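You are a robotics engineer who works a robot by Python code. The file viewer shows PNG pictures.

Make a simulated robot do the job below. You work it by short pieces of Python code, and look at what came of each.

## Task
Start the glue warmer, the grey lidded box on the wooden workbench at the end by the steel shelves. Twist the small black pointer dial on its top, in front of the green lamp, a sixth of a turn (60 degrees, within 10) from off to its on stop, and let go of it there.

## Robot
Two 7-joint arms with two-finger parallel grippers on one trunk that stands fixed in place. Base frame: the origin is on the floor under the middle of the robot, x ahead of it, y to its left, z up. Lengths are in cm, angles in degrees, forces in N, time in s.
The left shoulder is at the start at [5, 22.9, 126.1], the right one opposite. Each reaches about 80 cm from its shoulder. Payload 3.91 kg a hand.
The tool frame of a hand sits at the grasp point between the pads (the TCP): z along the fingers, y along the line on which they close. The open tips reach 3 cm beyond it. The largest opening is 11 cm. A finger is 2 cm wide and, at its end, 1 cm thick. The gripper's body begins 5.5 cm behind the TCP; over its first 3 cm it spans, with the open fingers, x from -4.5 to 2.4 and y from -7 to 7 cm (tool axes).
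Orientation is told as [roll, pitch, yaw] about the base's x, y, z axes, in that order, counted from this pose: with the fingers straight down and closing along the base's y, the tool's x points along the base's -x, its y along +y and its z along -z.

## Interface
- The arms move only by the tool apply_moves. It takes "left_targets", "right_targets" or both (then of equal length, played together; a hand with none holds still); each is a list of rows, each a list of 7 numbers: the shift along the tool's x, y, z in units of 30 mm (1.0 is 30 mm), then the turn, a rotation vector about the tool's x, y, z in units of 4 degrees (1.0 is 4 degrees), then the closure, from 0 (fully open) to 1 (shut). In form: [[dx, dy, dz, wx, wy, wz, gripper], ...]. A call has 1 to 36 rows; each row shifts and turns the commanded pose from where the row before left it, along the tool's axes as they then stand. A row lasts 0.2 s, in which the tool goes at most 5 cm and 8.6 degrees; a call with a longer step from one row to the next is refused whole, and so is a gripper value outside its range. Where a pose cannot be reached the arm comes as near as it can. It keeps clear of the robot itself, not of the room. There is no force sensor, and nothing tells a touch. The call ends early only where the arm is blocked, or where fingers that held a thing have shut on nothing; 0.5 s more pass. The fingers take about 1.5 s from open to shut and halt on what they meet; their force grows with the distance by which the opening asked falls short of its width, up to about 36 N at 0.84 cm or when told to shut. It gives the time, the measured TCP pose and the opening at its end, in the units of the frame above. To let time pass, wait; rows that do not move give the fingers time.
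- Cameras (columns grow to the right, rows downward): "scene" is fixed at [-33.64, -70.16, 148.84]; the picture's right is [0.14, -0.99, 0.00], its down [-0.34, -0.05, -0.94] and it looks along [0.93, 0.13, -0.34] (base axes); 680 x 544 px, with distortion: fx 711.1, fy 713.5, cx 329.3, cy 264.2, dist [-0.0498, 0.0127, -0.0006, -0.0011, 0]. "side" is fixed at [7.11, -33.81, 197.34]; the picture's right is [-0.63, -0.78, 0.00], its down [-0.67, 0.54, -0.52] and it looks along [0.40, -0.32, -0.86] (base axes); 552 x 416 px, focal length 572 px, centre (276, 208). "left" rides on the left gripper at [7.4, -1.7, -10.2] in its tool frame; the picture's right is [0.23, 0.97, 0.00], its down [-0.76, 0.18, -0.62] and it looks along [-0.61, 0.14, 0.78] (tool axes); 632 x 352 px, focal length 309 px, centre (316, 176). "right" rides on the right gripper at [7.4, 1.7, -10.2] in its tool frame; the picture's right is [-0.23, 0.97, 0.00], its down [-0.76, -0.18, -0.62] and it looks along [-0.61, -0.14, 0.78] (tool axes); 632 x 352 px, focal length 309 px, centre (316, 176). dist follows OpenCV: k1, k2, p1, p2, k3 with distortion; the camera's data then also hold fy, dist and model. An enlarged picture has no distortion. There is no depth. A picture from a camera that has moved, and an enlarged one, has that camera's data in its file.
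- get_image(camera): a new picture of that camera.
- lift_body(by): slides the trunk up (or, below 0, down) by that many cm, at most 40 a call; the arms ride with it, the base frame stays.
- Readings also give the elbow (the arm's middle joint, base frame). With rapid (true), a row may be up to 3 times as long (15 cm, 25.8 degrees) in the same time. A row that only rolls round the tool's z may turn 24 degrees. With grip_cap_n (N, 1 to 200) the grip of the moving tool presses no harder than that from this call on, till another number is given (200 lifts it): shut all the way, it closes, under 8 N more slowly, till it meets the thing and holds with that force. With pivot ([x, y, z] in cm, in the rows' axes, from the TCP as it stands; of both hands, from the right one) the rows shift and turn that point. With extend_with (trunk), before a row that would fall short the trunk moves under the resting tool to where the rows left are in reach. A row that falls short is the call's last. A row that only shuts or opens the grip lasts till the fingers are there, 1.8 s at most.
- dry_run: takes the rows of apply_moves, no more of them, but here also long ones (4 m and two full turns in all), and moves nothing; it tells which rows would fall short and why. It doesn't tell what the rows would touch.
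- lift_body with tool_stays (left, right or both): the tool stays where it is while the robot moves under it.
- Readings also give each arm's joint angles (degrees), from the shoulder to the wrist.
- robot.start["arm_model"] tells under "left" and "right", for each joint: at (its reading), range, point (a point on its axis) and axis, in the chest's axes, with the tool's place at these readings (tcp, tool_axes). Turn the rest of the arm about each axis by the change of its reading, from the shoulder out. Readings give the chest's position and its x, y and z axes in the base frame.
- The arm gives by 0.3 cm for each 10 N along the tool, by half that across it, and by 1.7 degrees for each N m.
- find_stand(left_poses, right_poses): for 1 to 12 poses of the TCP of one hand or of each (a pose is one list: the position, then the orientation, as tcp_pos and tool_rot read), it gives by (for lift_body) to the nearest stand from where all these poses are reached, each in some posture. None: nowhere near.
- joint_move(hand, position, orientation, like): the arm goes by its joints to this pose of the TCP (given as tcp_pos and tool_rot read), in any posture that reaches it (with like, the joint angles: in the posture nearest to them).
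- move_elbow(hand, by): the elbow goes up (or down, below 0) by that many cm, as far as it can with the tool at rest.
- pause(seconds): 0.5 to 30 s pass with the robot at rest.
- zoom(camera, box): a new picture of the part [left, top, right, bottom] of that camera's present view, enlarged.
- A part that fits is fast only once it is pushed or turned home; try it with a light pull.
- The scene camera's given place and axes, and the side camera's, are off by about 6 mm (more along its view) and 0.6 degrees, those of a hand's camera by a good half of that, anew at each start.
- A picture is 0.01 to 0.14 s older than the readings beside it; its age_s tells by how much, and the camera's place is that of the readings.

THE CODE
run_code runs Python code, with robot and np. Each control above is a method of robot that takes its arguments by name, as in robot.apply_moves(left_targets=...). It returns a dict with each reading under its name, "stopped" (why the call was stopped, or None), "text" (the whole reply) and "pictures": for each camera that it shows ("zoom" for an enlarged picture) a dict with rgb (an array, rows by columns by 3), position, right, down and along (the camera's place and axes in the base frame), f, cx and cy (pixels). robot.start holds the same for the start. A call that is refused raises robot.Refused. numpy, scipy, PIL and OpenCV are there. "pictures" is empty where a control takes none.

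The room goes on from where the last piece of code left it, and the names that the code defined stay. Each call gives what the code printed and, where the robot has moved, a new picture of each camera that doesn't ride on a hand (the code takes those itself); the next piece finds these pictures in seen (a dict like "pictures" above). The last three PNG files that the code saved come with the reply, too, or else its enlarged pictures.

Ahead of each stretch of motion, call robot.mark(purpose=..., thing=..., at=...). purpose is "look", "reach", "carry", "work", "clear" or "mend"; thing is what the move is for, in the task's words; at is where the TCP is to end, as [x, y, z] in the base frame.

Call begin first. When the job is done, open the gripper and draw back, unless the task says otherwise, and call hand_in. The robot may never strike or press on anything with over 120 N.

Request:
begin()

```text
The code runs in /workdir/runs/start0.
clock: 0.0
left_tcp_pos: [34.7, -6.47, 131.91]
left_tool_rot: [0.0, 0.0, 0.1]
left_finger_gap: 11.02
left_joint angles: [117.4, 1.7, -74.8, 82.6, -63.5, 107.6, -91.1]
left_elbow: [32.33, 22.01, 140.82]
right_tcp_pos: [37.41, -47.04, 132.73]
right_tool_rot: [0.0, 0.0, 0.1]
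right_finger_gap: 11.0
right_joint angles: [137.1, -10.6, 101.2, 84.9, 44.1, 93.6, 108.9]
right_elbow: [26.36, -19.22, 148.2]
trunk travel left (down, up): [-48.1, 2.2]
chest position: [-0.06, 0.04, 126.03]
chest axes: [[1.0, 0.0004, 0.0], [-0.0004, 1.0, 0.0], [0.0, 0.0, 1.0]]
at 0 s; pictures: scene, side
```

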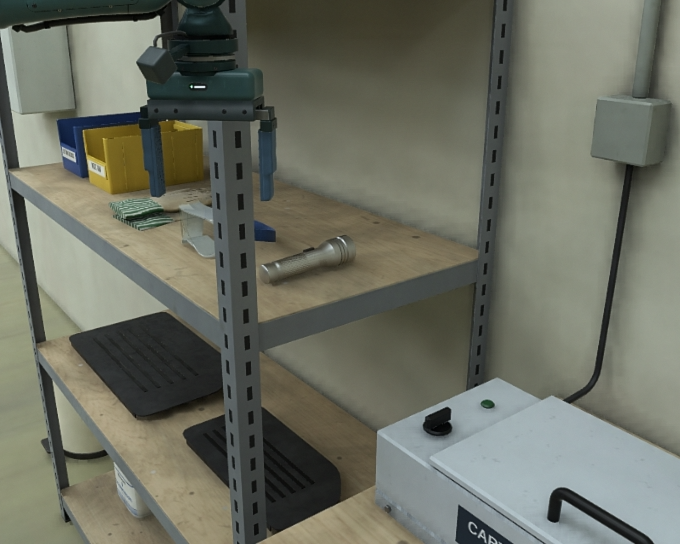

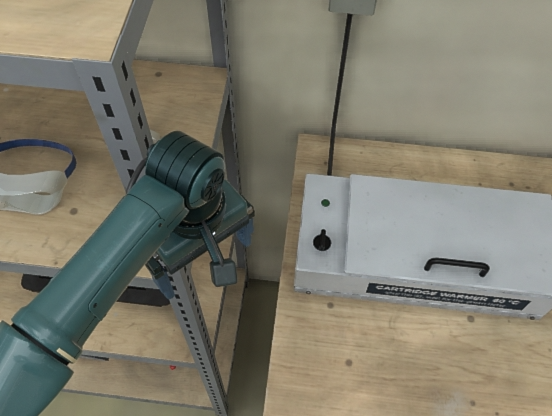

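```python
print(robot.start.keys())
print(robot.start['text'])
print(robot.start['arm_model'])
from PIL import Image
z1=robot.zoom(camera='scene',box=[400,370,510,458])
z2=robot.zoom(camera='side',box=[280,190,372,260])
for z in (z1,z2):
    p=z['pictures']['zoom']; print({k:v for k,v in p.items() if k!='rgb'}, p['rgb'].shape)
for k,p in robot.start['pictures'].items(): print(k,{k:v for k,v in p.items() if k!='rgb'})
```

```text
dict_keys(['stopped', 'text', 'clock', 'left_tcp_pos', 'left_tool_rot', 'left_finger_gap', 'left_joint angles', 'left_elbow', 'right_tcp_pos', 'right_tool_rot', 'right_finger_gap', 'right_joint angles', 'right_elbow', 'trunk travel left (down, up)', 'chest position', 'chest axes', 'pictures', 'arm_model'])
clock: 0.0
left_tcp_pos: [34.7, -6.47, 131.91]
left_tool_rot: [0.0, 0.0, 0.1]
left_finger_gap: 11.02
left_joint angles: [117.4, 1.7, -74.8, 82.6, -63.5, 107.6, -91.1]
left_elbow: [32.33, 22.01, 140.82]
right_tcp_pos: [37.41, -47.04, 132.73]
right_tool_rot: [0.0, 0.0, 0.1]
right_finger_gap: 11.0
right_joint angles: [137.1, -10.6, 101.2, 84.9, 44.1, 93.6, 108.9]
right_elbow: [26.36, -19.22, 148.2]
trunk travel left (down, up): [-48.1, 2.2]
chest position: [-0.06, 0.04, 126.03]
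chest axes: [[1.0, 0.0004, 0.0], [-0.0004, 1.0, 0.0], [0.0, 0.0, 1.0]]
{'left': {'at': [117.45, 1.65, -74.8, 82.61, -63.5, 107.62, -91.1], 'range': [[-66.0, 170.0], [-23.0, 147.0], [-147.0, 147.0], [2.0, 144.0], [-164.0, 164.0], [-115.0, 115.0], [-172.0, 172.0]], 'point': [[5.0, 16.46, 0.0], [5.0, 22.9, 0.0], [13.25, 23.17, 4.28], [32.31, 21.86, 14.77], [34.27, 13.02, 18.53], [34.65, -6.42, 24.71], [34.65, -6.42, 19.21]], 'axis': [[0.0, -1.0, 0.0], [-0.4609, 0.0, 0.8874], [-0.8871, -0.0288, -0.4607], [0.4515, -0.2621, -0.8529], [-0.0188, 0.9529, -0.3027], [0.9998, 0.0197, 0.0], [0.0, 0.0, 1.0]], 'slides': [False, False, False, False, False, False, False], 'tcp': [34.65, -6.42, 5.71], 'tool_axes': [[-1.0, -0.0005, 0.0], [-0.0005, 1.0, 0.0], [0.0, 0.0, -1.0]]}, 'right': {'at': [137.12, -10.62, 101.21, 84.93, 44.05, 93.64, 108.87], 'range': [[-66.0, 170.0], [-23.0, 147.0], [-147.0, 147.0], [2.0, 144.0], [-164.0, 164.0], [-115.0, 115.0], [-172.0, 172.0]], 'point': [[5.0, -16.46, 0.0], [5.0, -22.9, 0.0], [11.22, -21.19, 6.7], [26.27, -19.12, 22.33], [30.66, -27.64, 24.37], [37.25, -46.9, 25.67], [37.26, -46.9, 20.17]], 'axis': [[0.0, -1.0, 0.0], [0.7327, 0.0, -0.6805], [0.6689, 0.1842, 0.7202], [0.6944, 0.191, -0.6938], [0.3234, -0.9441, 0.0638], [0.946, 0.3241, 0.0001], [0.0002, -0.0002, -1.0]], 'slides': [False, False, False, False, False, False, False], 'tcp': [37.26, -46.91, 6.67], 'tool_axes': [[-1.0, -0.0007, -0.0002], [-0.0007, 1.0, -0.0002], [0.0002, -0.0002, -1.0]]}}
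{'position': array([-33.64, -70.16, 148.84]), 'right': array([ 0.1406, -0.9901,  0.    ]), 'down': array([-0.3372, -0.0479, -0.9402]), 'along': array([ 0.9309,  0.1322, -0.3406]), 'f': 4342.7, 'cx': -432.8, 'cy': -644.7, 'age_s': 0.092} (545, 680, 3)
{'position': array([  7.11, -33.81, 197.34]), 'right': array([-0.6261, -0.7797,  0.    ]), 'down': array([-0.6676,  0.5361, -0.5166]), 'along': array([ 0.4028, -0.3235, -0.8562]), 'f': 3396.2, 'cx': -21.1, 'cy': 107.0, 'age_s': 0.122} (416, 552, 3)
scene {'position': array([-33.64, -70.16, 148.84]), 'right': array([ 0.1406, -0.9901,  0.    ]), 'down': array([-0.3372, -0.0479, -0.9402]), 'along': array([ 0.9309,  0.1322, -0.3406]), 'f': 711.1, 'cx': 329.3, 'cy': 264.2, 'fy': 713.5, 'dist': array([-0.0498,  0.0127, -0.0006, -0.0011,  0.    ]), 'model': 'radial', 'age_s': 0.092}
right {'position': array([ 29.86, -45.16, 142.88]), 'right': array([2.252e-01, 9.743e-01, 7.000e-04]), 'down': array([ 0.7614, -0.1765,  0.6239]), 'along': array([ 0.6079, -0.14  , -0.7815]), 'f': 308.7, 'cx': 316.0, 'cy': 176.0, 'age_s': 0.103}
left {'position': array([ 27.33,  -8.11, 142.03]), 'right': array([-2.285e-01,  9.735e-01,  5.000e-04]), 'down': array([0.7623, 0.1786, 0.6222]), 'along': array([ 0.6056,  0.1425, -0.7829]), 'f': 308.7, 'cx': 316.0, 'cy': 176.0, 'age_s': 0.099}
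side {'position': array([  7.11, -33.81, 197.34]), 'right': array([-0.6261, -0.7797,  0.    ]), 'down': array([-0.6676,  0.5361, -0.5166]), 'along': array([ 0.4028, -0.3235, -0.8562]), 'f': 571.5, 'cx': 276.0, 'cy': 208.0, 'age_s': 0.122}
at 0 s; pictures: 002_zoom.png, 003_zoom.png
```

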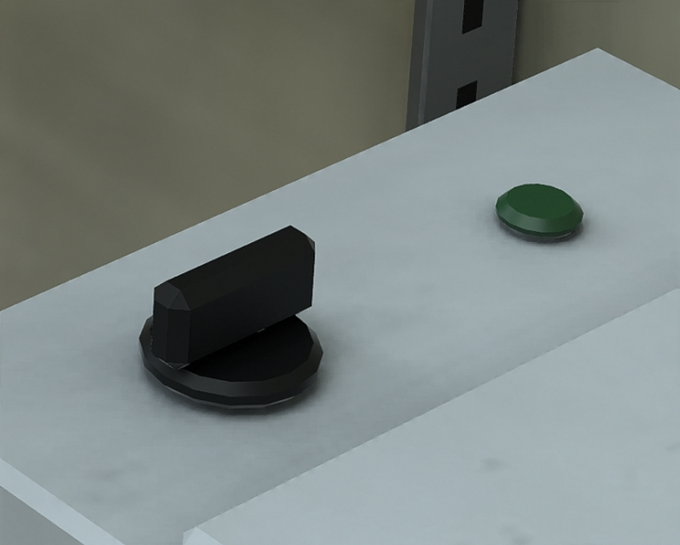

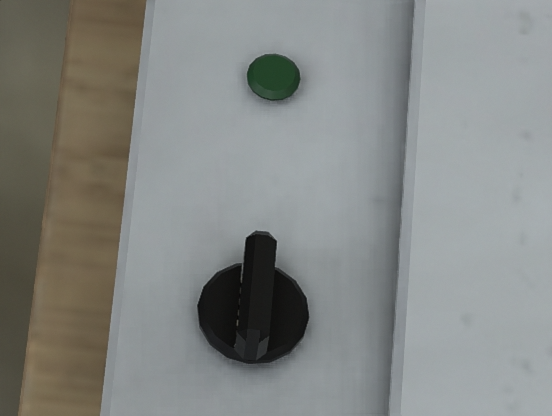

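```python
import cv2
def ray(p,u,v):
    if 'dist' in p:
        K=np.array([[p['f'],0,p['cx']],[0,p.get('fy',p['f']),p['cy']],[0,0,1]])
        x,y=cv2.undistortPoints(np.array([[[u,v]]],float),K,np.array(p['dist']))[0,0]
    else:
        x=(u-p['cx'])/p['f']; y=(v-p['cy'])/p['f']
    d=x*np.array(p['right'])+y*np.array(p['down'])+np.array(p['along'])
    return np.array(p['position'],float), d/np.linalg.norm(d)
def tri(*rs):
    A=np.zeros((3,3));b=np.zeros(3)
    for o,d in rs:
        M=np.eye(3)-np.outer(d,d);A+=M;b+=M@o
    x=np.linalg.solve(A,b)
    return x.round(2),[round(float(np.linalg.norm(np.cross(x-o,d))),2) for o,d in rs]
def onz(r,z):
    o,d=r; return o+d*(z-o[2])/d[2]
def proj(p,X):
    q=np.array(X)-p['position']
    x=q@p['right']/(q@p['along']);y=q@p['down']/(q@p['along'])
    if 'dist' in p:
        k1,k2,p1,p2,k3=p['dist'];r2=x*x+y*y;s=1+k1*r2+k2*r2*r2
        x,y=x*s+2*p1*x*y+p2*(r2+2*x*x),y*s+p1*(r2+2*y*y)+2*p2*x*y
    return np.array([p['cx']+p['f']*x,p['cy']+p.get('fy',p['f'])*y])
A=z1['pictures']['zoom'];B=z2['pictures']['zoom']
S=robot.start['pictures']['scene'];D=robot.start['pictures']['side']
for n,a,b in [('lamp',(539,204),(274,75)),('base',(231,350),(253,312)),('bar tip top',(302,232),(262,234)),('bar tail top',(170,286),(253,333))]:
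    print(n,tri(ray(A,*a),ray(B,*b)))
for n,a,b in [('box back left',(497,378),(305,174)),('box front left',(377,431),(295,269)),('lid front left',(430,458),(346,271)),('lid back left',(553,396),(351,175))]:
    print(n,tri(ray(S,*a),ray(D,*b)))
Image.fromarray(robot.start['pictures']['right']['rgb']).save('r.png')
Image.fromarray(robot.start['pictures']['left']['rgb']).save('l.png')
Image.fromarray(D['rgb']).resize((1104,832),Image.LANCZOS).save('d.png')
```

```text
lamp (array([ 47.21, -78.81, 101.38]), [0.3, 0.3])
base (array([ 41.02, -72.47, 101.24]), [0.3, 0.3])
bar tip top (array([ 42.22, -73.74, 103.27]), [0.32, 0.32])
bar tail top (array([ 39.73, -71.17, 103.36]), [0.33, 0.33])
box back left (array([ 55.46, -80.6 , 100.5 ]), [0.42, 0.42])
box front left (array([ 40.28, -65.2 , 100.48]), [0.34, 0.34])
lid front left (array([ 33.59, -71.67, 101.93]), [0.24, 0.24])
lid back left (array([ 48.67, -86.98, 102.07]), [0.45, 0.45])
at 0 s; pictures: r.png, l.png, d.png
```

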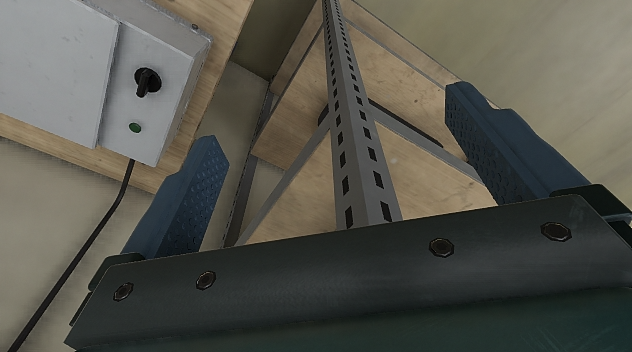

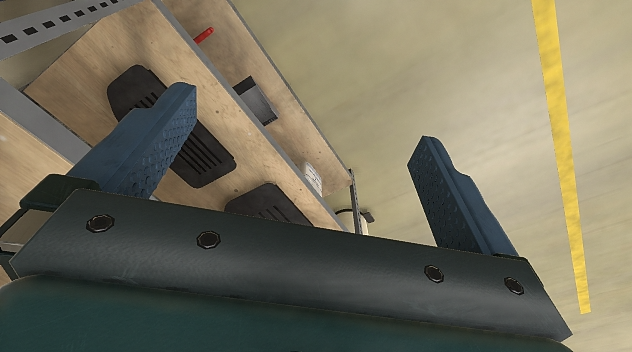

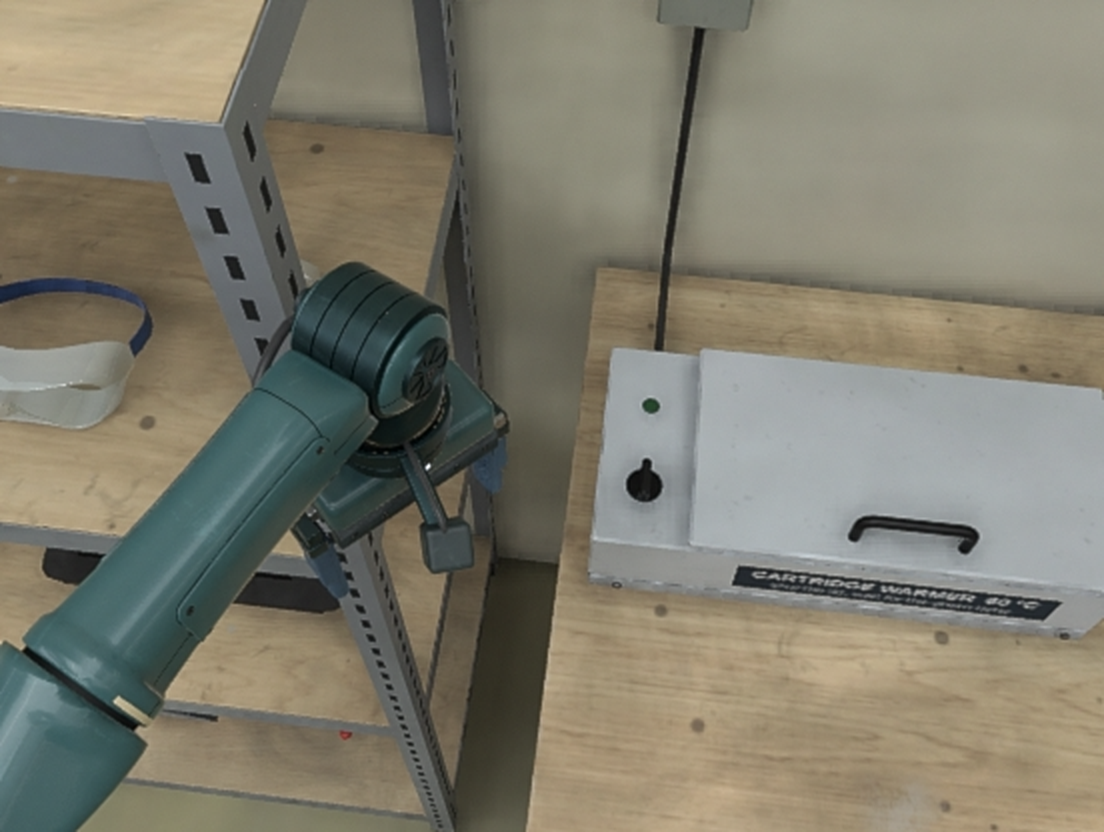

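```python
z3=robot.zoom(camera='right',box=[90,60,220,140])
z4=robot.zoom(camera='side',box=[360,250,540,340])
z5=robot.zoom(camera='scene',box=[130,0,330,220])
C=z3['pictures']['zoom']
```

```text
at 0 s; pictures: 004_zoom.png, 005_zoom.png, 006_zoom.png
```

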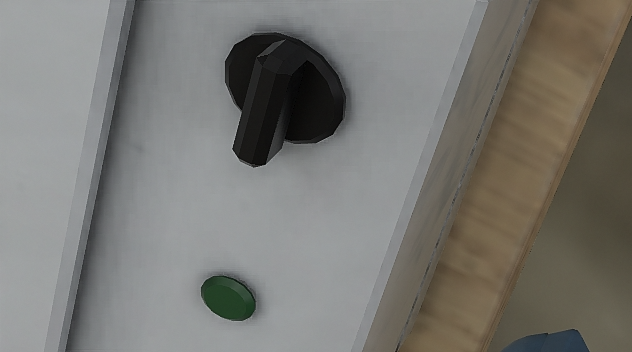

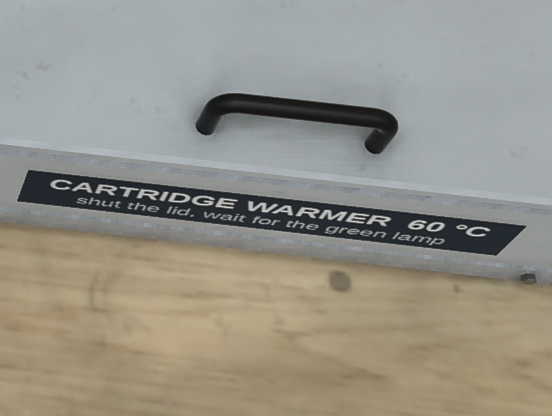

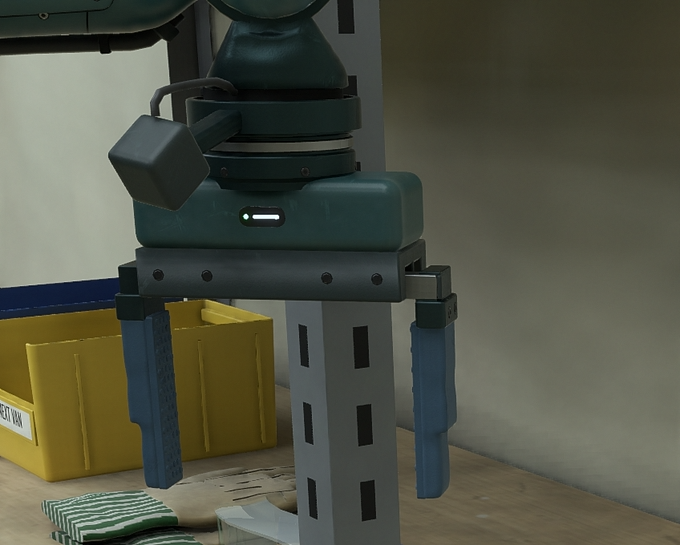

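```python
R0=robot.start['pictures']['right']
for n,a,b,c in [('lamp',(539,204),(274,75),(228,299)),('base',(231,350),(253,312),(285,88)),('bar tip top',(302,232),(262,234),(247,160)),('bar tail top',(170,286),(253,333),(268,62))]:
    print(n,tri(ray(A,*a),ray(B,*b),ray(C,*c)),tri(ray(A,*a),ray(C,*c)))
# post: intersect bearing in xy
def xy(*rs):
    return tri(*[(np.array([o[0],o[1],0]),np.array([d[0],d[1],0])/np.hypot(d[0],d[1])) for o,d in rs])
print('post',xy(ray(S,230,200),ray(D,112,63)),xy(ray(S,230,200),ray(R0,362,190)))
print('post at shelf',tri(ray(S,240,325),ray(R0,350,98)))
print('back post',xy(ray(S,485,200),ray(D,228,68)))
print(onz(ray(S,478,258),110),onz(ray(S,258,325),110))
for yaw in (-45,-105,135,75):
    print(yaw,robot.find_stand(right_poses=[[41,-72.5,104,0,0,yaw]])['text'])
```

```text
lamp (array([ 47.3 , -78.65, 100.92]), [0.67, 0.05, 0.7]) (array([ 47.32, -78.63, 100.91]), [0.69, 0.69])
base (array([ 40.89, -72.25, 101.02]), [0.62, 0.08, 0.65]) (array([ 40.82, -72.25, 101.05]), [0.64, 0.64])
bar tip top (array([ 42.19, -73.53, 102.95]), [0.66, 0.03, 0.67]) (array([ 42.16, -73.53, 102.96]), [0.67, 0.67])
bar tail top (array([ 39.55, -70.94, 103.18]), [0.66, 0.12, 0.67]) (array([ 39.45, -70.95, 103.22]), [0.66, 0.66])
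post (array([ 47.5 , -46.47,   0.  ]), [0.0, 0.0]) (array([ 51.69, -45.25,   0.  ]), [0.0, 0.0])
post at shelf (array([ 45.51, -46.09, 110.75]), [1.44, 1.44])
back post (array([ 79.59, -79.41,   0.  ]), [0.0, 0.0])
[ 78.90918519 -78.92480288 110.        ] [ 48.32853646 -49.16618985 110.        ]
-45 by: None
-105 by: None
135 by: None
75 by: None
at 0 s; pictures: scene, side
```

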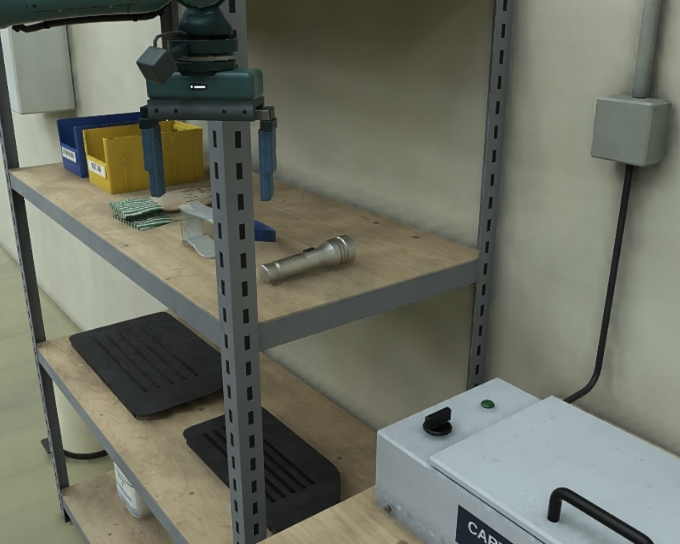

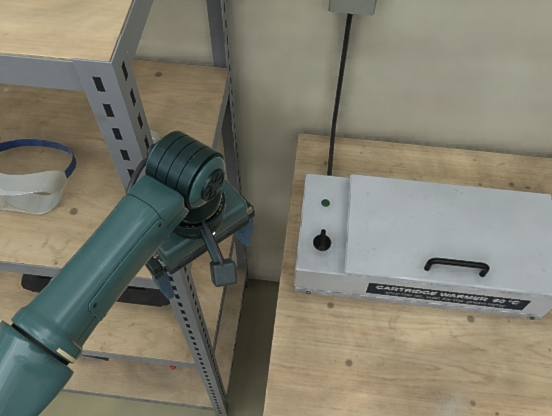

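```python
from scipy.spatial.transform import Rotation as Rot, Slerp
R00=np.diag([-1.,1,-1])
def Rof(rpy): return Rot.from_euler('xyz',rpy,degrees=True).as_matrix()@R00
def rpyof(R): return Rot.from_matrix(R@R00.T).as_euler('xyz',degrees=True)
def Rz(a): return Rot.from_euler('z',a,degrees=True).as_matrix()
def rows_from(p0,R0_,poses):
    rows=[];p=np.array(p0,float);R=R0_
    for q,Q,g in poses:
        d=R.T@(np.array(q)-p)/3; w=Rot.from_matrix(R.T@Q).as_rotvec(degrees=True)/4
        rows.append([*map(float,d),*map(float,w),float(g)]);p=np.array(q,float);R=Q
    return rows
p0=np.array(robot.start['right_tcp_pos']);Rs=Rof(robot.start['right_tool_rot'])
dial=np.array([40.9,-72.25,101.9])
for tilt in (12,16,20,25):
    Rg=Rof([0,tilt,135]); 
    pg=dial-3*Rg[:,2]
    for sgn in(-1,1):
        poses=[([35,-60,124],Rof([0,tilt/2,60]),.3),(pg-6*Rg[:,2],Rg,.6),(pg,Rg,.6)]+[(dial+Rz(sgn*a)@(pg-dial),Rz(sgn*a)@Rg,1) for a in (20,40,55,65)]
        r=robot.dry_run(right_targets=rows_from(p0,Rs,poses))
        print(tilt,sgn,Rg[:,2].round(2),r['text'])
```

```text
12 -1 [ 0.15 -0.15 -0.98] every row is in reach
12 1 [ 0.15 -0.15 -0.98] every row is in reach
16 -1 [ 0.19 -0.19 -0.96] every row is in reach
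16 1 [ 0.19 -0.19 -0.96] every row is in reach
20 -1 [ 0.24 -0.24 -0.94] every row is in reach
20 1 [ 0.24 -0.24 -0.94] every row is in reach
25 -1 [ 0.3  -0.3  -0.91] every row is in reach
25 1 [ 0.3  -0.3  -0.91] every row is in reach
at 0 s; pictures: scene, side
```

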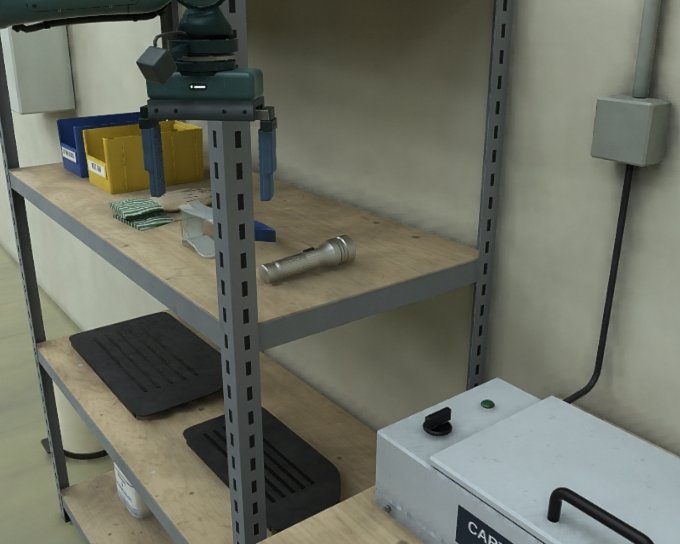

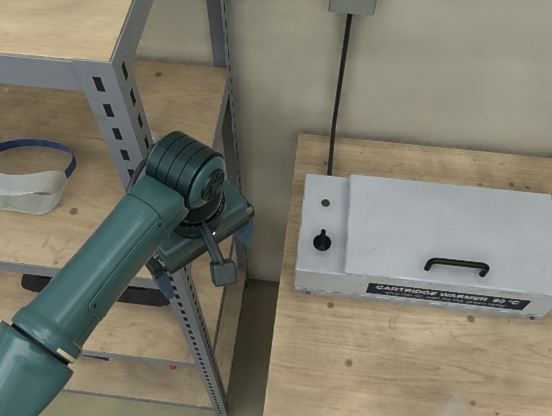

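```python
tilt=18
Rg=Rof([0,tilt,135]); pg=dial-3*Rg[:,2]
pre=pg-5*Rg[:,2]
N=21
v=np.minimum(np.minimum(np.arange(1,N+1),np.arange(N,0,-1))/4,1); s=np.cumsum(v)/v.sum()
c1=p0+np.array([-3,-9,-3]); c2=pre-9*Rg[:,2]
poses=[]
for t in s:
    q=(1-t)**3*p0+3*(1-t)**2*t*c1+3*(1-t)*t*t*c2+t**3*pre
    poses.append((q,Rof([0,tilt*t**2,0.1+134.9*t]),min(1,t*1.6)*0.66))
rows=rows_from(p0,Rs,poses)
print(np.max(np.linalg.norm(np.array(rows)[:,3:6],axis=1))*4, [round(float(np.hypot(*(q[:2]-[47.5,-46.4]))),1) for q,_,_ in poses])
d=robot.dry_run(right_targets=rows)['text'];print(d)
if 'every row' in d:
    robot.mark(purpose='reach',thing='black pointer dial of the glue warmer',at=[float(x) for x in pg])
    r=robot.apply_moves(right_targets=rows);print(r['text'])
    H=robot.get_image(camera='right')['pictures']['right'];Image.fromarray(H['rgb']).save('h.png')
    u,v_=proj(H,dial);print(u,v_)
    HZ=robot.zoom(camera='right',box=[int(u-90),max(0,int(v_-50)),int(u+90),max(0,int(v_-50))+100])['pictures']['zoom'];Image.fromarray(HZ['rgb']).save('hz.png')
```

```text
7.702122034404438 [10.3, 10.6, 11.1, 11.9, 12.8, 13.8, 14.8, 15.9, 17.0, 18.1, 19.2, 20.3, 21.3, 22.2, 23.1, 23.9, 24.5, 25.0, 25.3, 25.5, 25.5]
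every row is in reach
clock: 4.7
left_tcp_pos: [34.7, -6.47, 131.91]
left_tool_rot: [0.0, 0.0, 0.1]
left_finger_gap: 11.02
left_joint angles: [117.5, 1.7, -74.8, 82.6, -63.5, 107.6, -91.1]
left_elbow: [32.33, 22.01, 140.82]
right_tcp_pos: [39.06, -70.39, 109.6]
right_tool_rot: [0.1, 18.1, 134.8]
right_finger_gap: 3.75
right_joint angles: [136.3, 37.9, 134.5, 68.6, 20.6, 40.5, -22.7]
right_elbow: [22.2, -43.07, 142.39]
right joints allow a turn about the tool's z of: [220.0, -170.0]
trunk travel left (down, up): [-48.1, 2.2]
chest position: [-0.05, 0.05, 126.0]
chest axes: [[1.0, 0.0, -0.0001], [0.0, 1.0, -0.0001], [0.0001, 0.0001, 1.0]]
315.84432240172674 87.94944267481456
at 5 s; pictures: scene, side, h.png, hz.png
```

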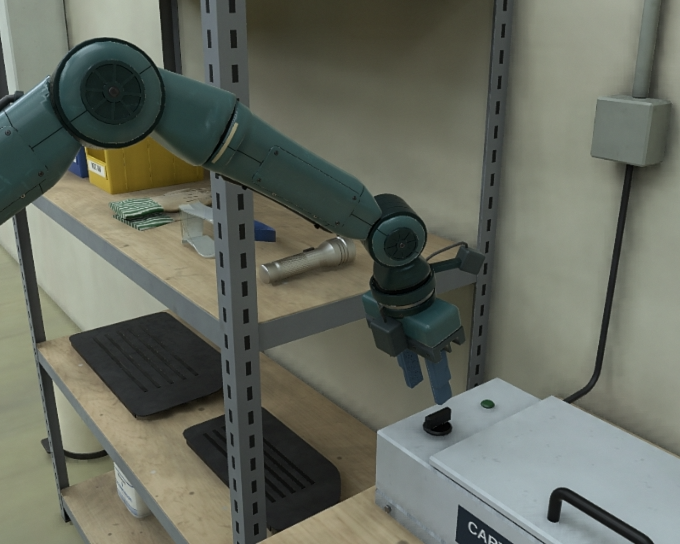

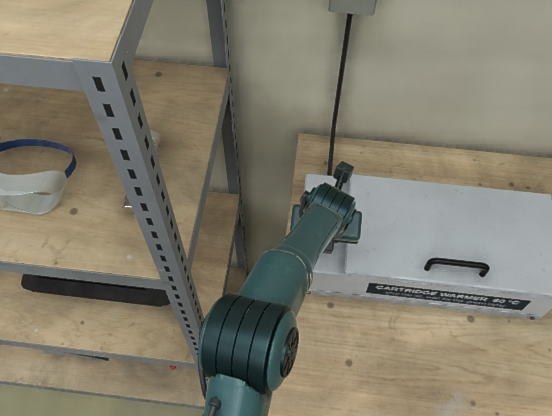

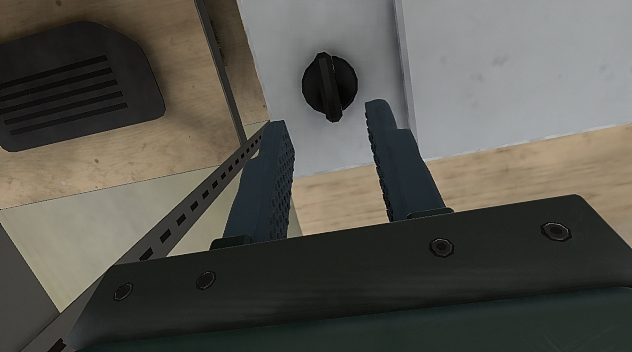

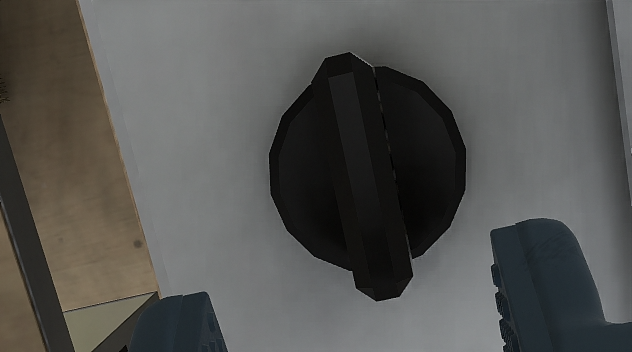

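```python
p1=np.array(r['right_tcp_pos']);R1=Rof(r['right_tool_rot']);gap=r['right_finger_gap']
SZ=robot.zoom(camera='scene',box=[370,345,490,441])['pictures']['zoom']
HF=robot.zoom(camera='right',box=[220,40,440,163])['pictures']['zoom']
def show(p,name,pts=(),sc=2,gam=0.55):
    im=(255*(p['rgb']/255.)**gam).astype(np.uint8);im=cv2.resize(im,None,fx=sc,fy=sc,interpolation=cv2.INTER_CUBIC)
    for X in pts:
        u,v=proj(p,X)*sc;cv2.circle(im,(int(round(u)),int(round(v))),3,(255,0,0),-1)
    Image.fromarray(im).save(name)
tips=[p1+R1@np.array([x,y,3]) for x in(-1,1) for y in(-gap/2,gap/2)]
show(SZ,'sz.png',tips);show(HF,'hf.png',tips);show(HZ,'hz.png')
print([ (proj(HF,t)*2).round() for t in tips],[ (proj(SZ,t)*2).round() for t in tips])
print('base',tri(ray(A,231,350),ray(B,253,312),ray(C,285,88),ray(HZ,368,168)),tri(ray(C,285,88),ray(HZ,368,168)))
```

```text
[array([377., 657.]), array([786., 578.]), array([309., 466.]), array([749., 373.])] [array([433., 517.]), array([687., 668.]), array([569., 411.]), array([824., 556.])]
base (array([ 40.69, -72.38, 101.07]), [0.58, 0.31, 0.73, 0.6]) (array([ 40.56, -72.57,  99.61]), [0.35, 0.35])
at 5 s; pictures: sz.png, hf.png, hz.png
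```

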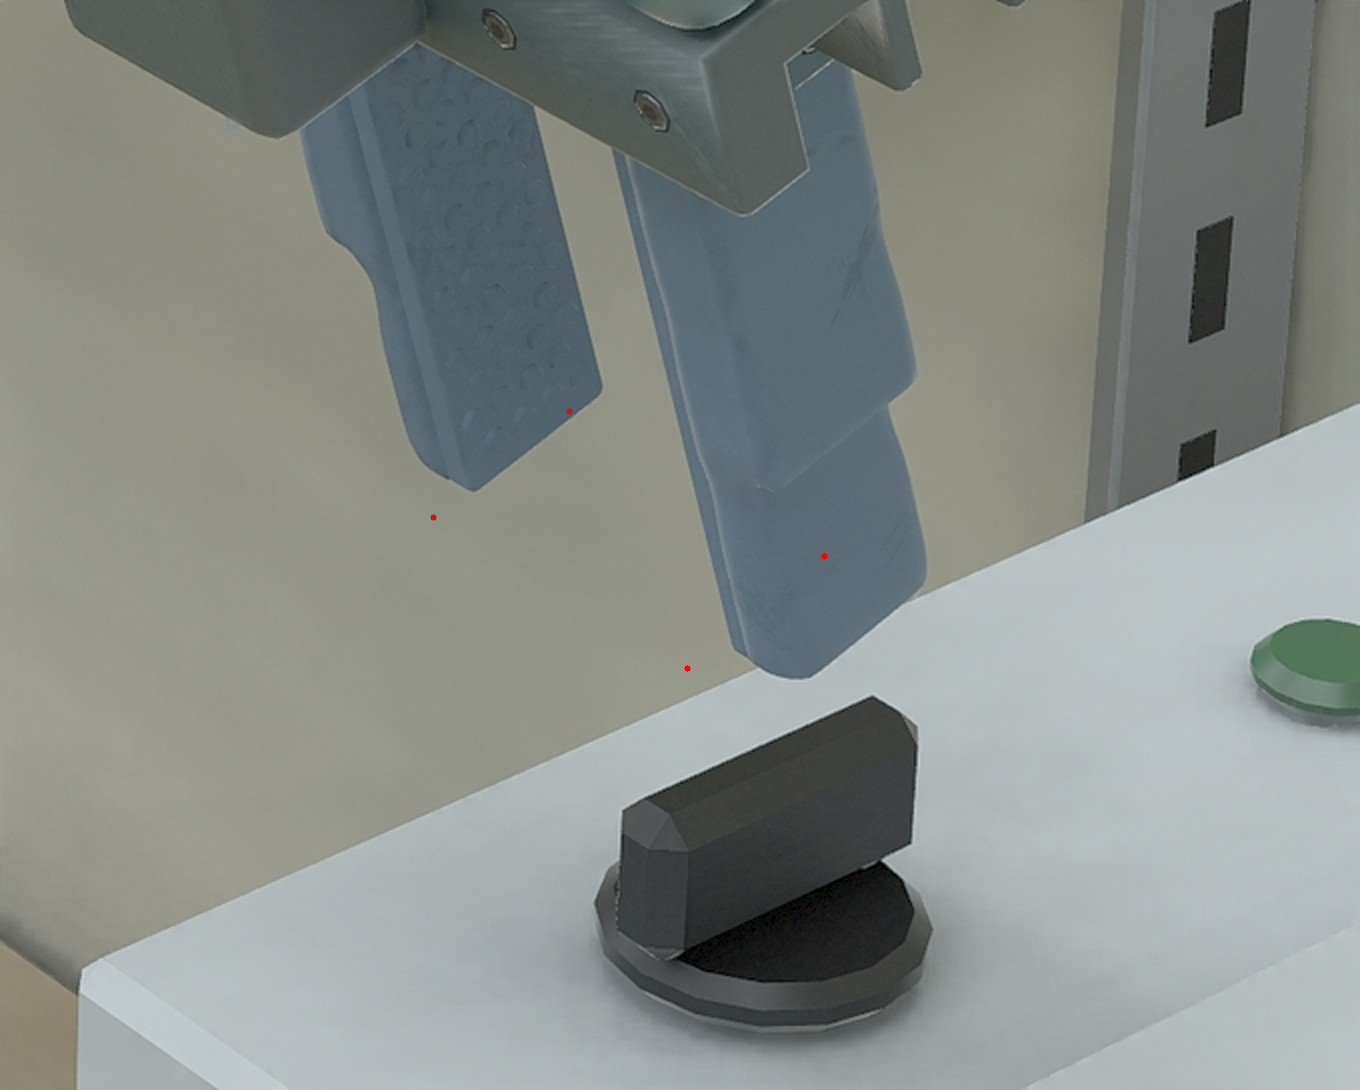

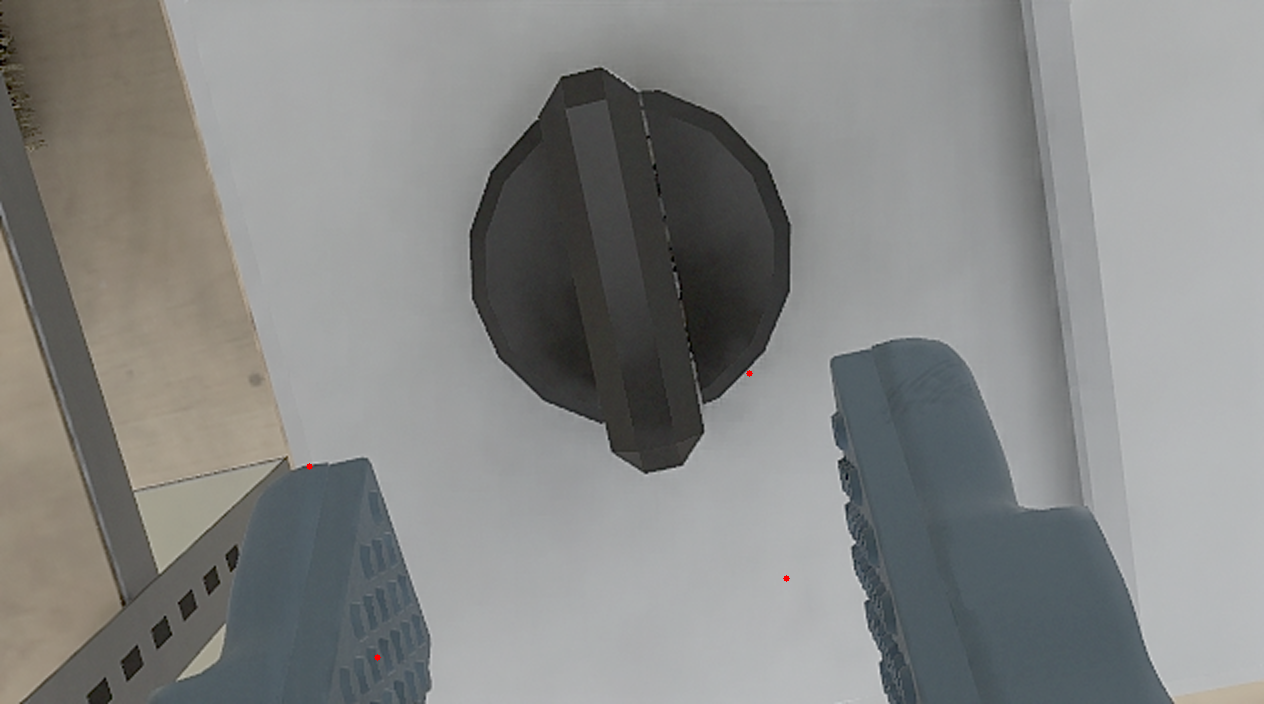

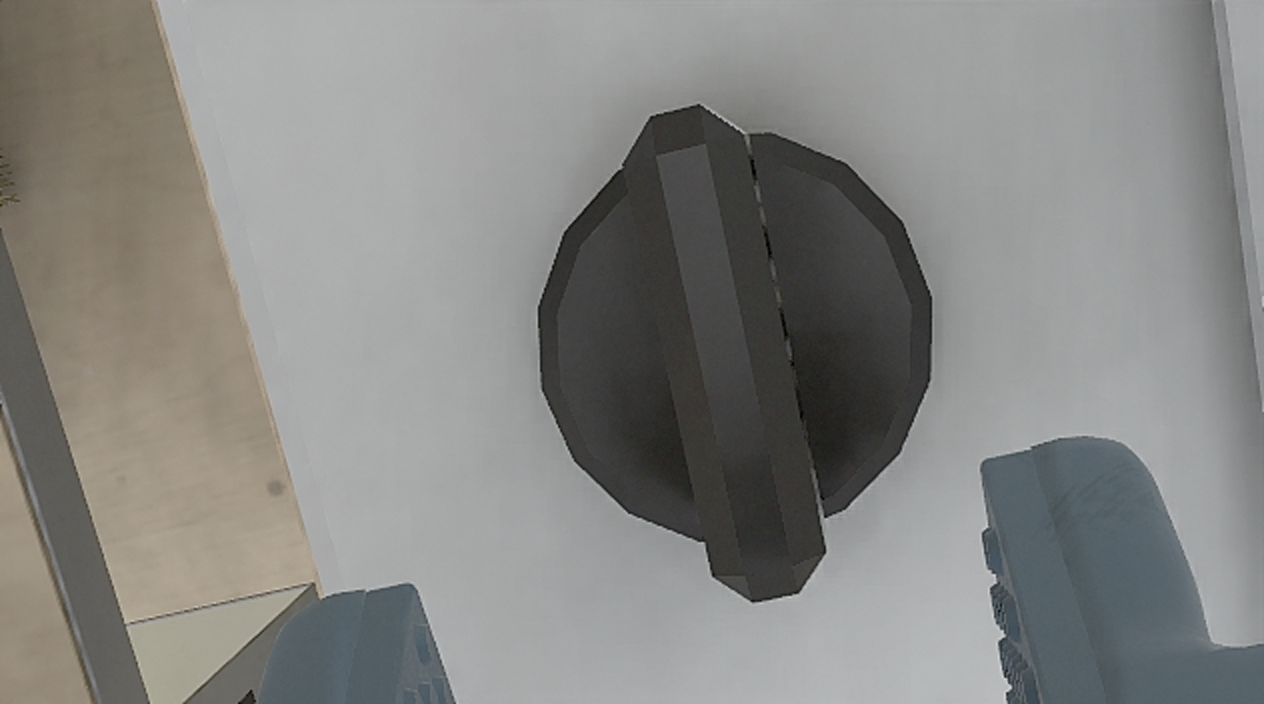

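```python
show(B,'b.png');show(C,'c.png');show(R0,'r0.png',gam=.7)
```

```text
at 5 s; pictures: b.png, c.png, r0.png
```

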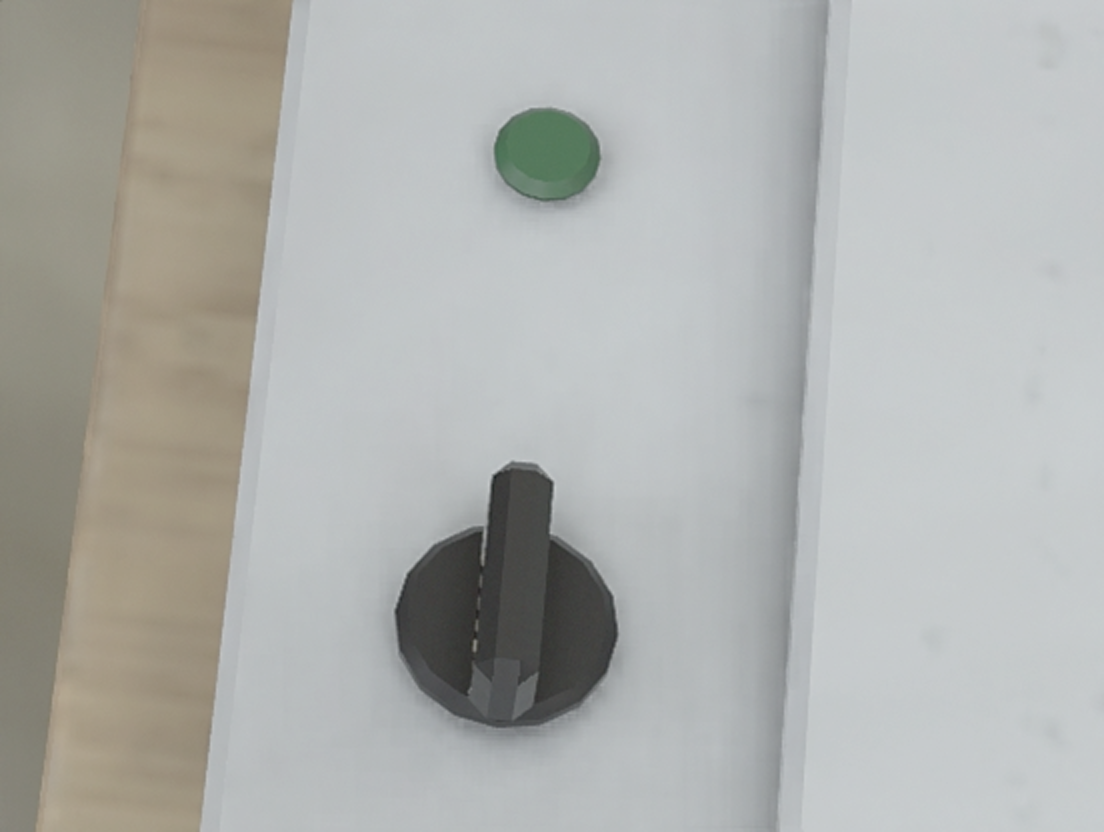

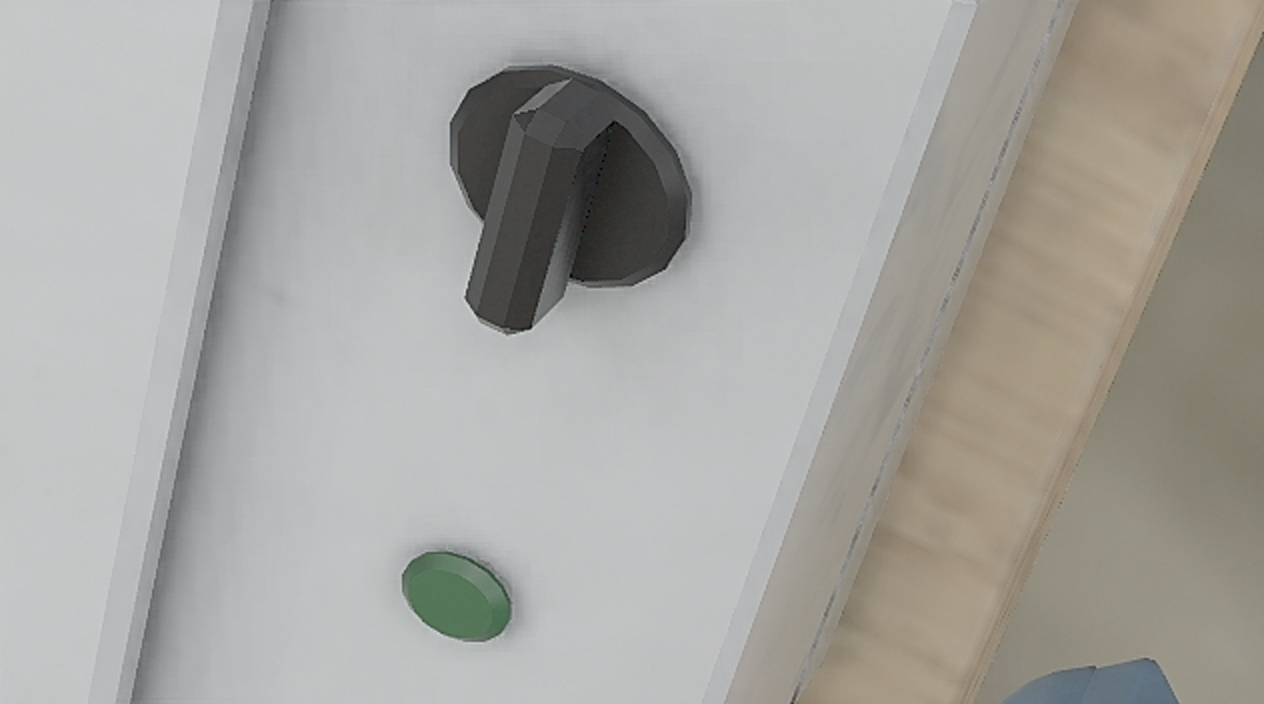

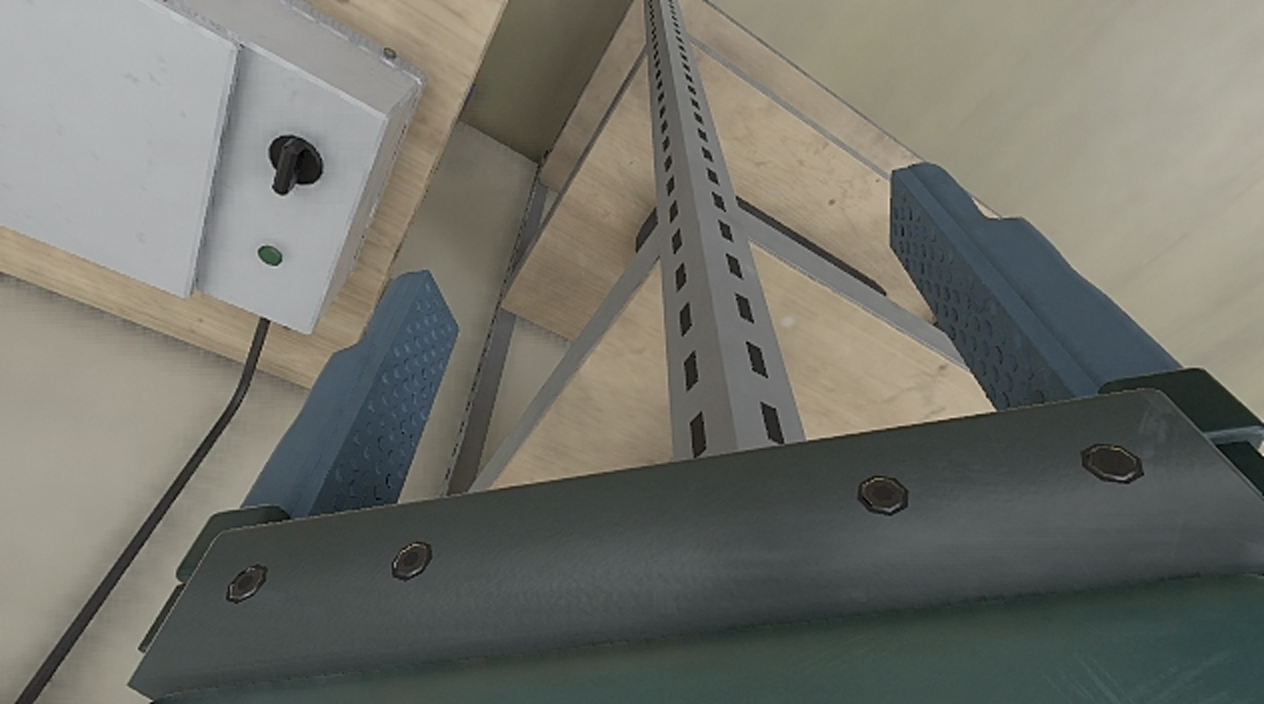

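```python
from scipy.optimize import least_squares
E=z5['pictures']['zoom']
def corr(p,e):
    M=np.array([p['right'],p['down'],p['along']]).T
    M2=M@Rot.from_rotvec(e[3:],degrees=True).as_matrix()
    q=dict(p);q.update(position=p['position']+M@e[:3],right=M2[:,0],down=M2[:,1],along=M2[:,2]);return q
h=lambda u,v:np.array([u/2-.25,v/2-.25])
def res(x,pr=False):
    es,ed,eh=x[0:6],x[6:12],x[12:18]
    c=x[18:21];yaw,lt,lb,zt,ll,zl,fw,fz,fg=x[21:30]
    d=Rz(yaw)[:,0]
    tip=np.r_[(c+lt*d)[:2],zt];tail=np.r_[(c-lb*d)[:2],zt];lamp=np.r_[(c+ll*d)[:2],zl]
    F=lambda p,R,g,sx,sy:p+R@np.array([sx*fw,sy*(g/2+fg),fz])
    ob=[(SZ,es,tip,h(887,704),2),(SZ,es,tail,h(658,805),2),(SZ,es,c,h(763,925),4),(A,es,lamp,(539,199),2),
        (B,ed,tip,h(524,470),1.5),(B,ed,tail,h(507,659),1.5),(B,ed,c,h(507,625),1.5),(B,ed,lamp,h(548,146),1.5),
        (C,eh,tip,h(490,321),1.5),(C,eh,tail,h(538,142),1.5),(C,eh,c,h(571,176),2),(C,eh,lamp,h(451,603),1.5),
        (HF,eh,tip,h(586,104),2),(HF,eh,tail,h(660,449),3),(HF,eh,c,h(630,257),2),
        (HF,eh,F(p1,R1,gap,1,-1),h(370,456),3),(HF,eh,F(p1,R1,gap,1,1),h(830,356),3),(HF,eh,F(p1,R1,gap,-1,-1),h(431,640),4),
        (SZ,es,F(p1,R1,gap,-1,-1),h(472,494),3),(SZ,es,F(p1,R1,gap,1,-1),h(605,390),3),
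        (R0,eh,F(p0,Rs,11,1,-1),h(429,268),1.2),(R0,eh,F(p0,Rs,11,-1,-1),h(460,328),1.2),(R0,eh,F(p0,Rs,11,1,1),h(891,170),1.2),(R0,eh,F(p0,Rs,11,-1,1),h(890,246),1.2),
        (E,es,F(p0,Rs,11,1,1),(165,490),3),(E,es,F(p0,Rs,11,1,-1),(417,499),3)]
    o=[(proj(corr(p,e),X)-uv)/s for p,e,X,uv,s in ob]
    if pr: print(np.round(o,1).tolist())
    return np.r_[np.ravel(o),es/np.array([.5,.5,.9,.5,.5,.5]),ed/np.array([.5,.5,.9,.5,.5,.5]),eh/.35,(fw-1)/.05,(fz-3)/.05,fg/.08]
x0=np.r_[np.zeros(18),40.9,-72.3,101,-45,1.8,1.8,103.1,9,101,1,3,0]
sol=least_squares(res,x0);X=sol.x;res(X,True)
sd=np.sqrt(np.diag(np.linalg.inv(sol.jac.T@sol.jac)))
print(X[:18].round(2));print(X[18:].round(2));print(sd[18:].round(2))
SZc=corr(SZ,X[:6]);c=X[18:21]
for z in (100.2,100.5,100.8,101.1,101.4):print(z,(proj(SZc,[c[0],c[1],z])*2).round())
```

```text
[[-0.4, -0.5], [-0.1, 0.2], [0.2, 0.1], [0.1, 0.1], [0.1, -0.1], [0.6, -0.1], [-0.1, 0.1], [-0.5, 0.1], [-0.2, 0.1], [0.4, -0.7], [0.5, 0.8], [-0.5, 0.1], [0.5, 0.0], [-0.3, -0.8], [0.2, 0.3], [1.2, -1.0], [1.3, -0.6], [1.0, -0.5], [0.4, 0.2], [0.0, 0.2], [-1.6, 0.8], [-1.3, 1.2], [-0.8, 0.4], [-1.3, 0.2], [0.0, 0.0], [-0.0, -0.3]]
[-0.11 -0.   -0.1  -0.09 -0.2   0.24  0.19 -0.03  0.12 -0.06  0.   -0.37
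 -0.58  0.06 -0.01 -0.47 -0.22  0.06]
[ 4.0690e+01 -7.2280e+01  1.0133e+02 -4.4990e+01  1.6600e+00  1.7100e+00
  1.0346e+02  8.9200e+00  1.0147e+02  9.7000e-01  3.0000e+00  7.0000e-02]
[0.04 0.04 0.11 0.26 0.04 0.05 0.08 0.08 0.12 0.02 0.05 0.03]
100.2 [ 759. 1016.]
100.5 [761. 992.]
100.8 [762. 968.]
101.1 [763. 944.]
101.4 [765. 920.]
at 5 s; pictures: none, as the robot has not moved
```

```python
axis=np.array([40.69,-72.28,102.15]);bd=Rz(-45)[:,0]
pg=axis+0.15*bd-3*Rg[:,2]
off=pg-5*Rg[:,2]-p1
poses=[(p1+off*a+5*Rg[:,2]*t,Rg,g) for t,a,g in [(.15,.4,.66),(.4,.8,.68),(.68,1,.71),(.9,1,.74),(1,1,.77)]]
rows=rows_from(p1,R1,poses)+[[0,0,0,0,0,0,1]]
robot.mark(purpose='reach',thing='black pointer dial of the glue warmer',at=[float(x) for x in pg])
r=robot.apply_moves(right_targets=rows,grip_cap_n=15);print(r['text'],pg)
def look():
    global SZ,HF
    SZ=robot.zoom(camera='scene',box=[385,360,505,456])['pictures']['zoom']
    HF=robot.zoom(camera='right',box=[200,50,440,184])['pictures']['zoom']
    show(SZ,'sz.png',sc=1.5);show(HF,'hf.png')
look()
```

```text
clock: 7.2
left_tcp_pos: [34.7, -6.47, 131.91]
left_tool_rot: [0.0, 0.0, 0.1]
left_finger_gap: 11.02
left_joint angles: [117.4, 1.7, -74.8, 82.7, -63.5, 107.6, -91.1]
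left_elbow: [32.33, 22.01, 140.82]
right_tcp_pos: [39.97, -71.79, 104.94]
right_tool_rot: [-0.1, 18.1, 135.0]
right_finger_gap: 0.98
right_joint angles: [127.1, 42.2, 139.6, 62.1, 23.5, 39.1, -24.2]
right_elbow: [23.67, -44.47, 137.91]
right joints allow a turn about the tool's z of: [210.0, -150.0]
trunk travel left (down, up): [-48.1, 2.2]
chest position: [-0.05, 0.04, 126.04]
chest axes: [[1.0, 0.0, 0.0], [0.0, 1.0, 0.0], [0.0, 0.0, 1.0]] [ 40.14054198 -71.73054198 105.00316955]
at 7 s; pictures: scene, side, sz.png, hf.png
```

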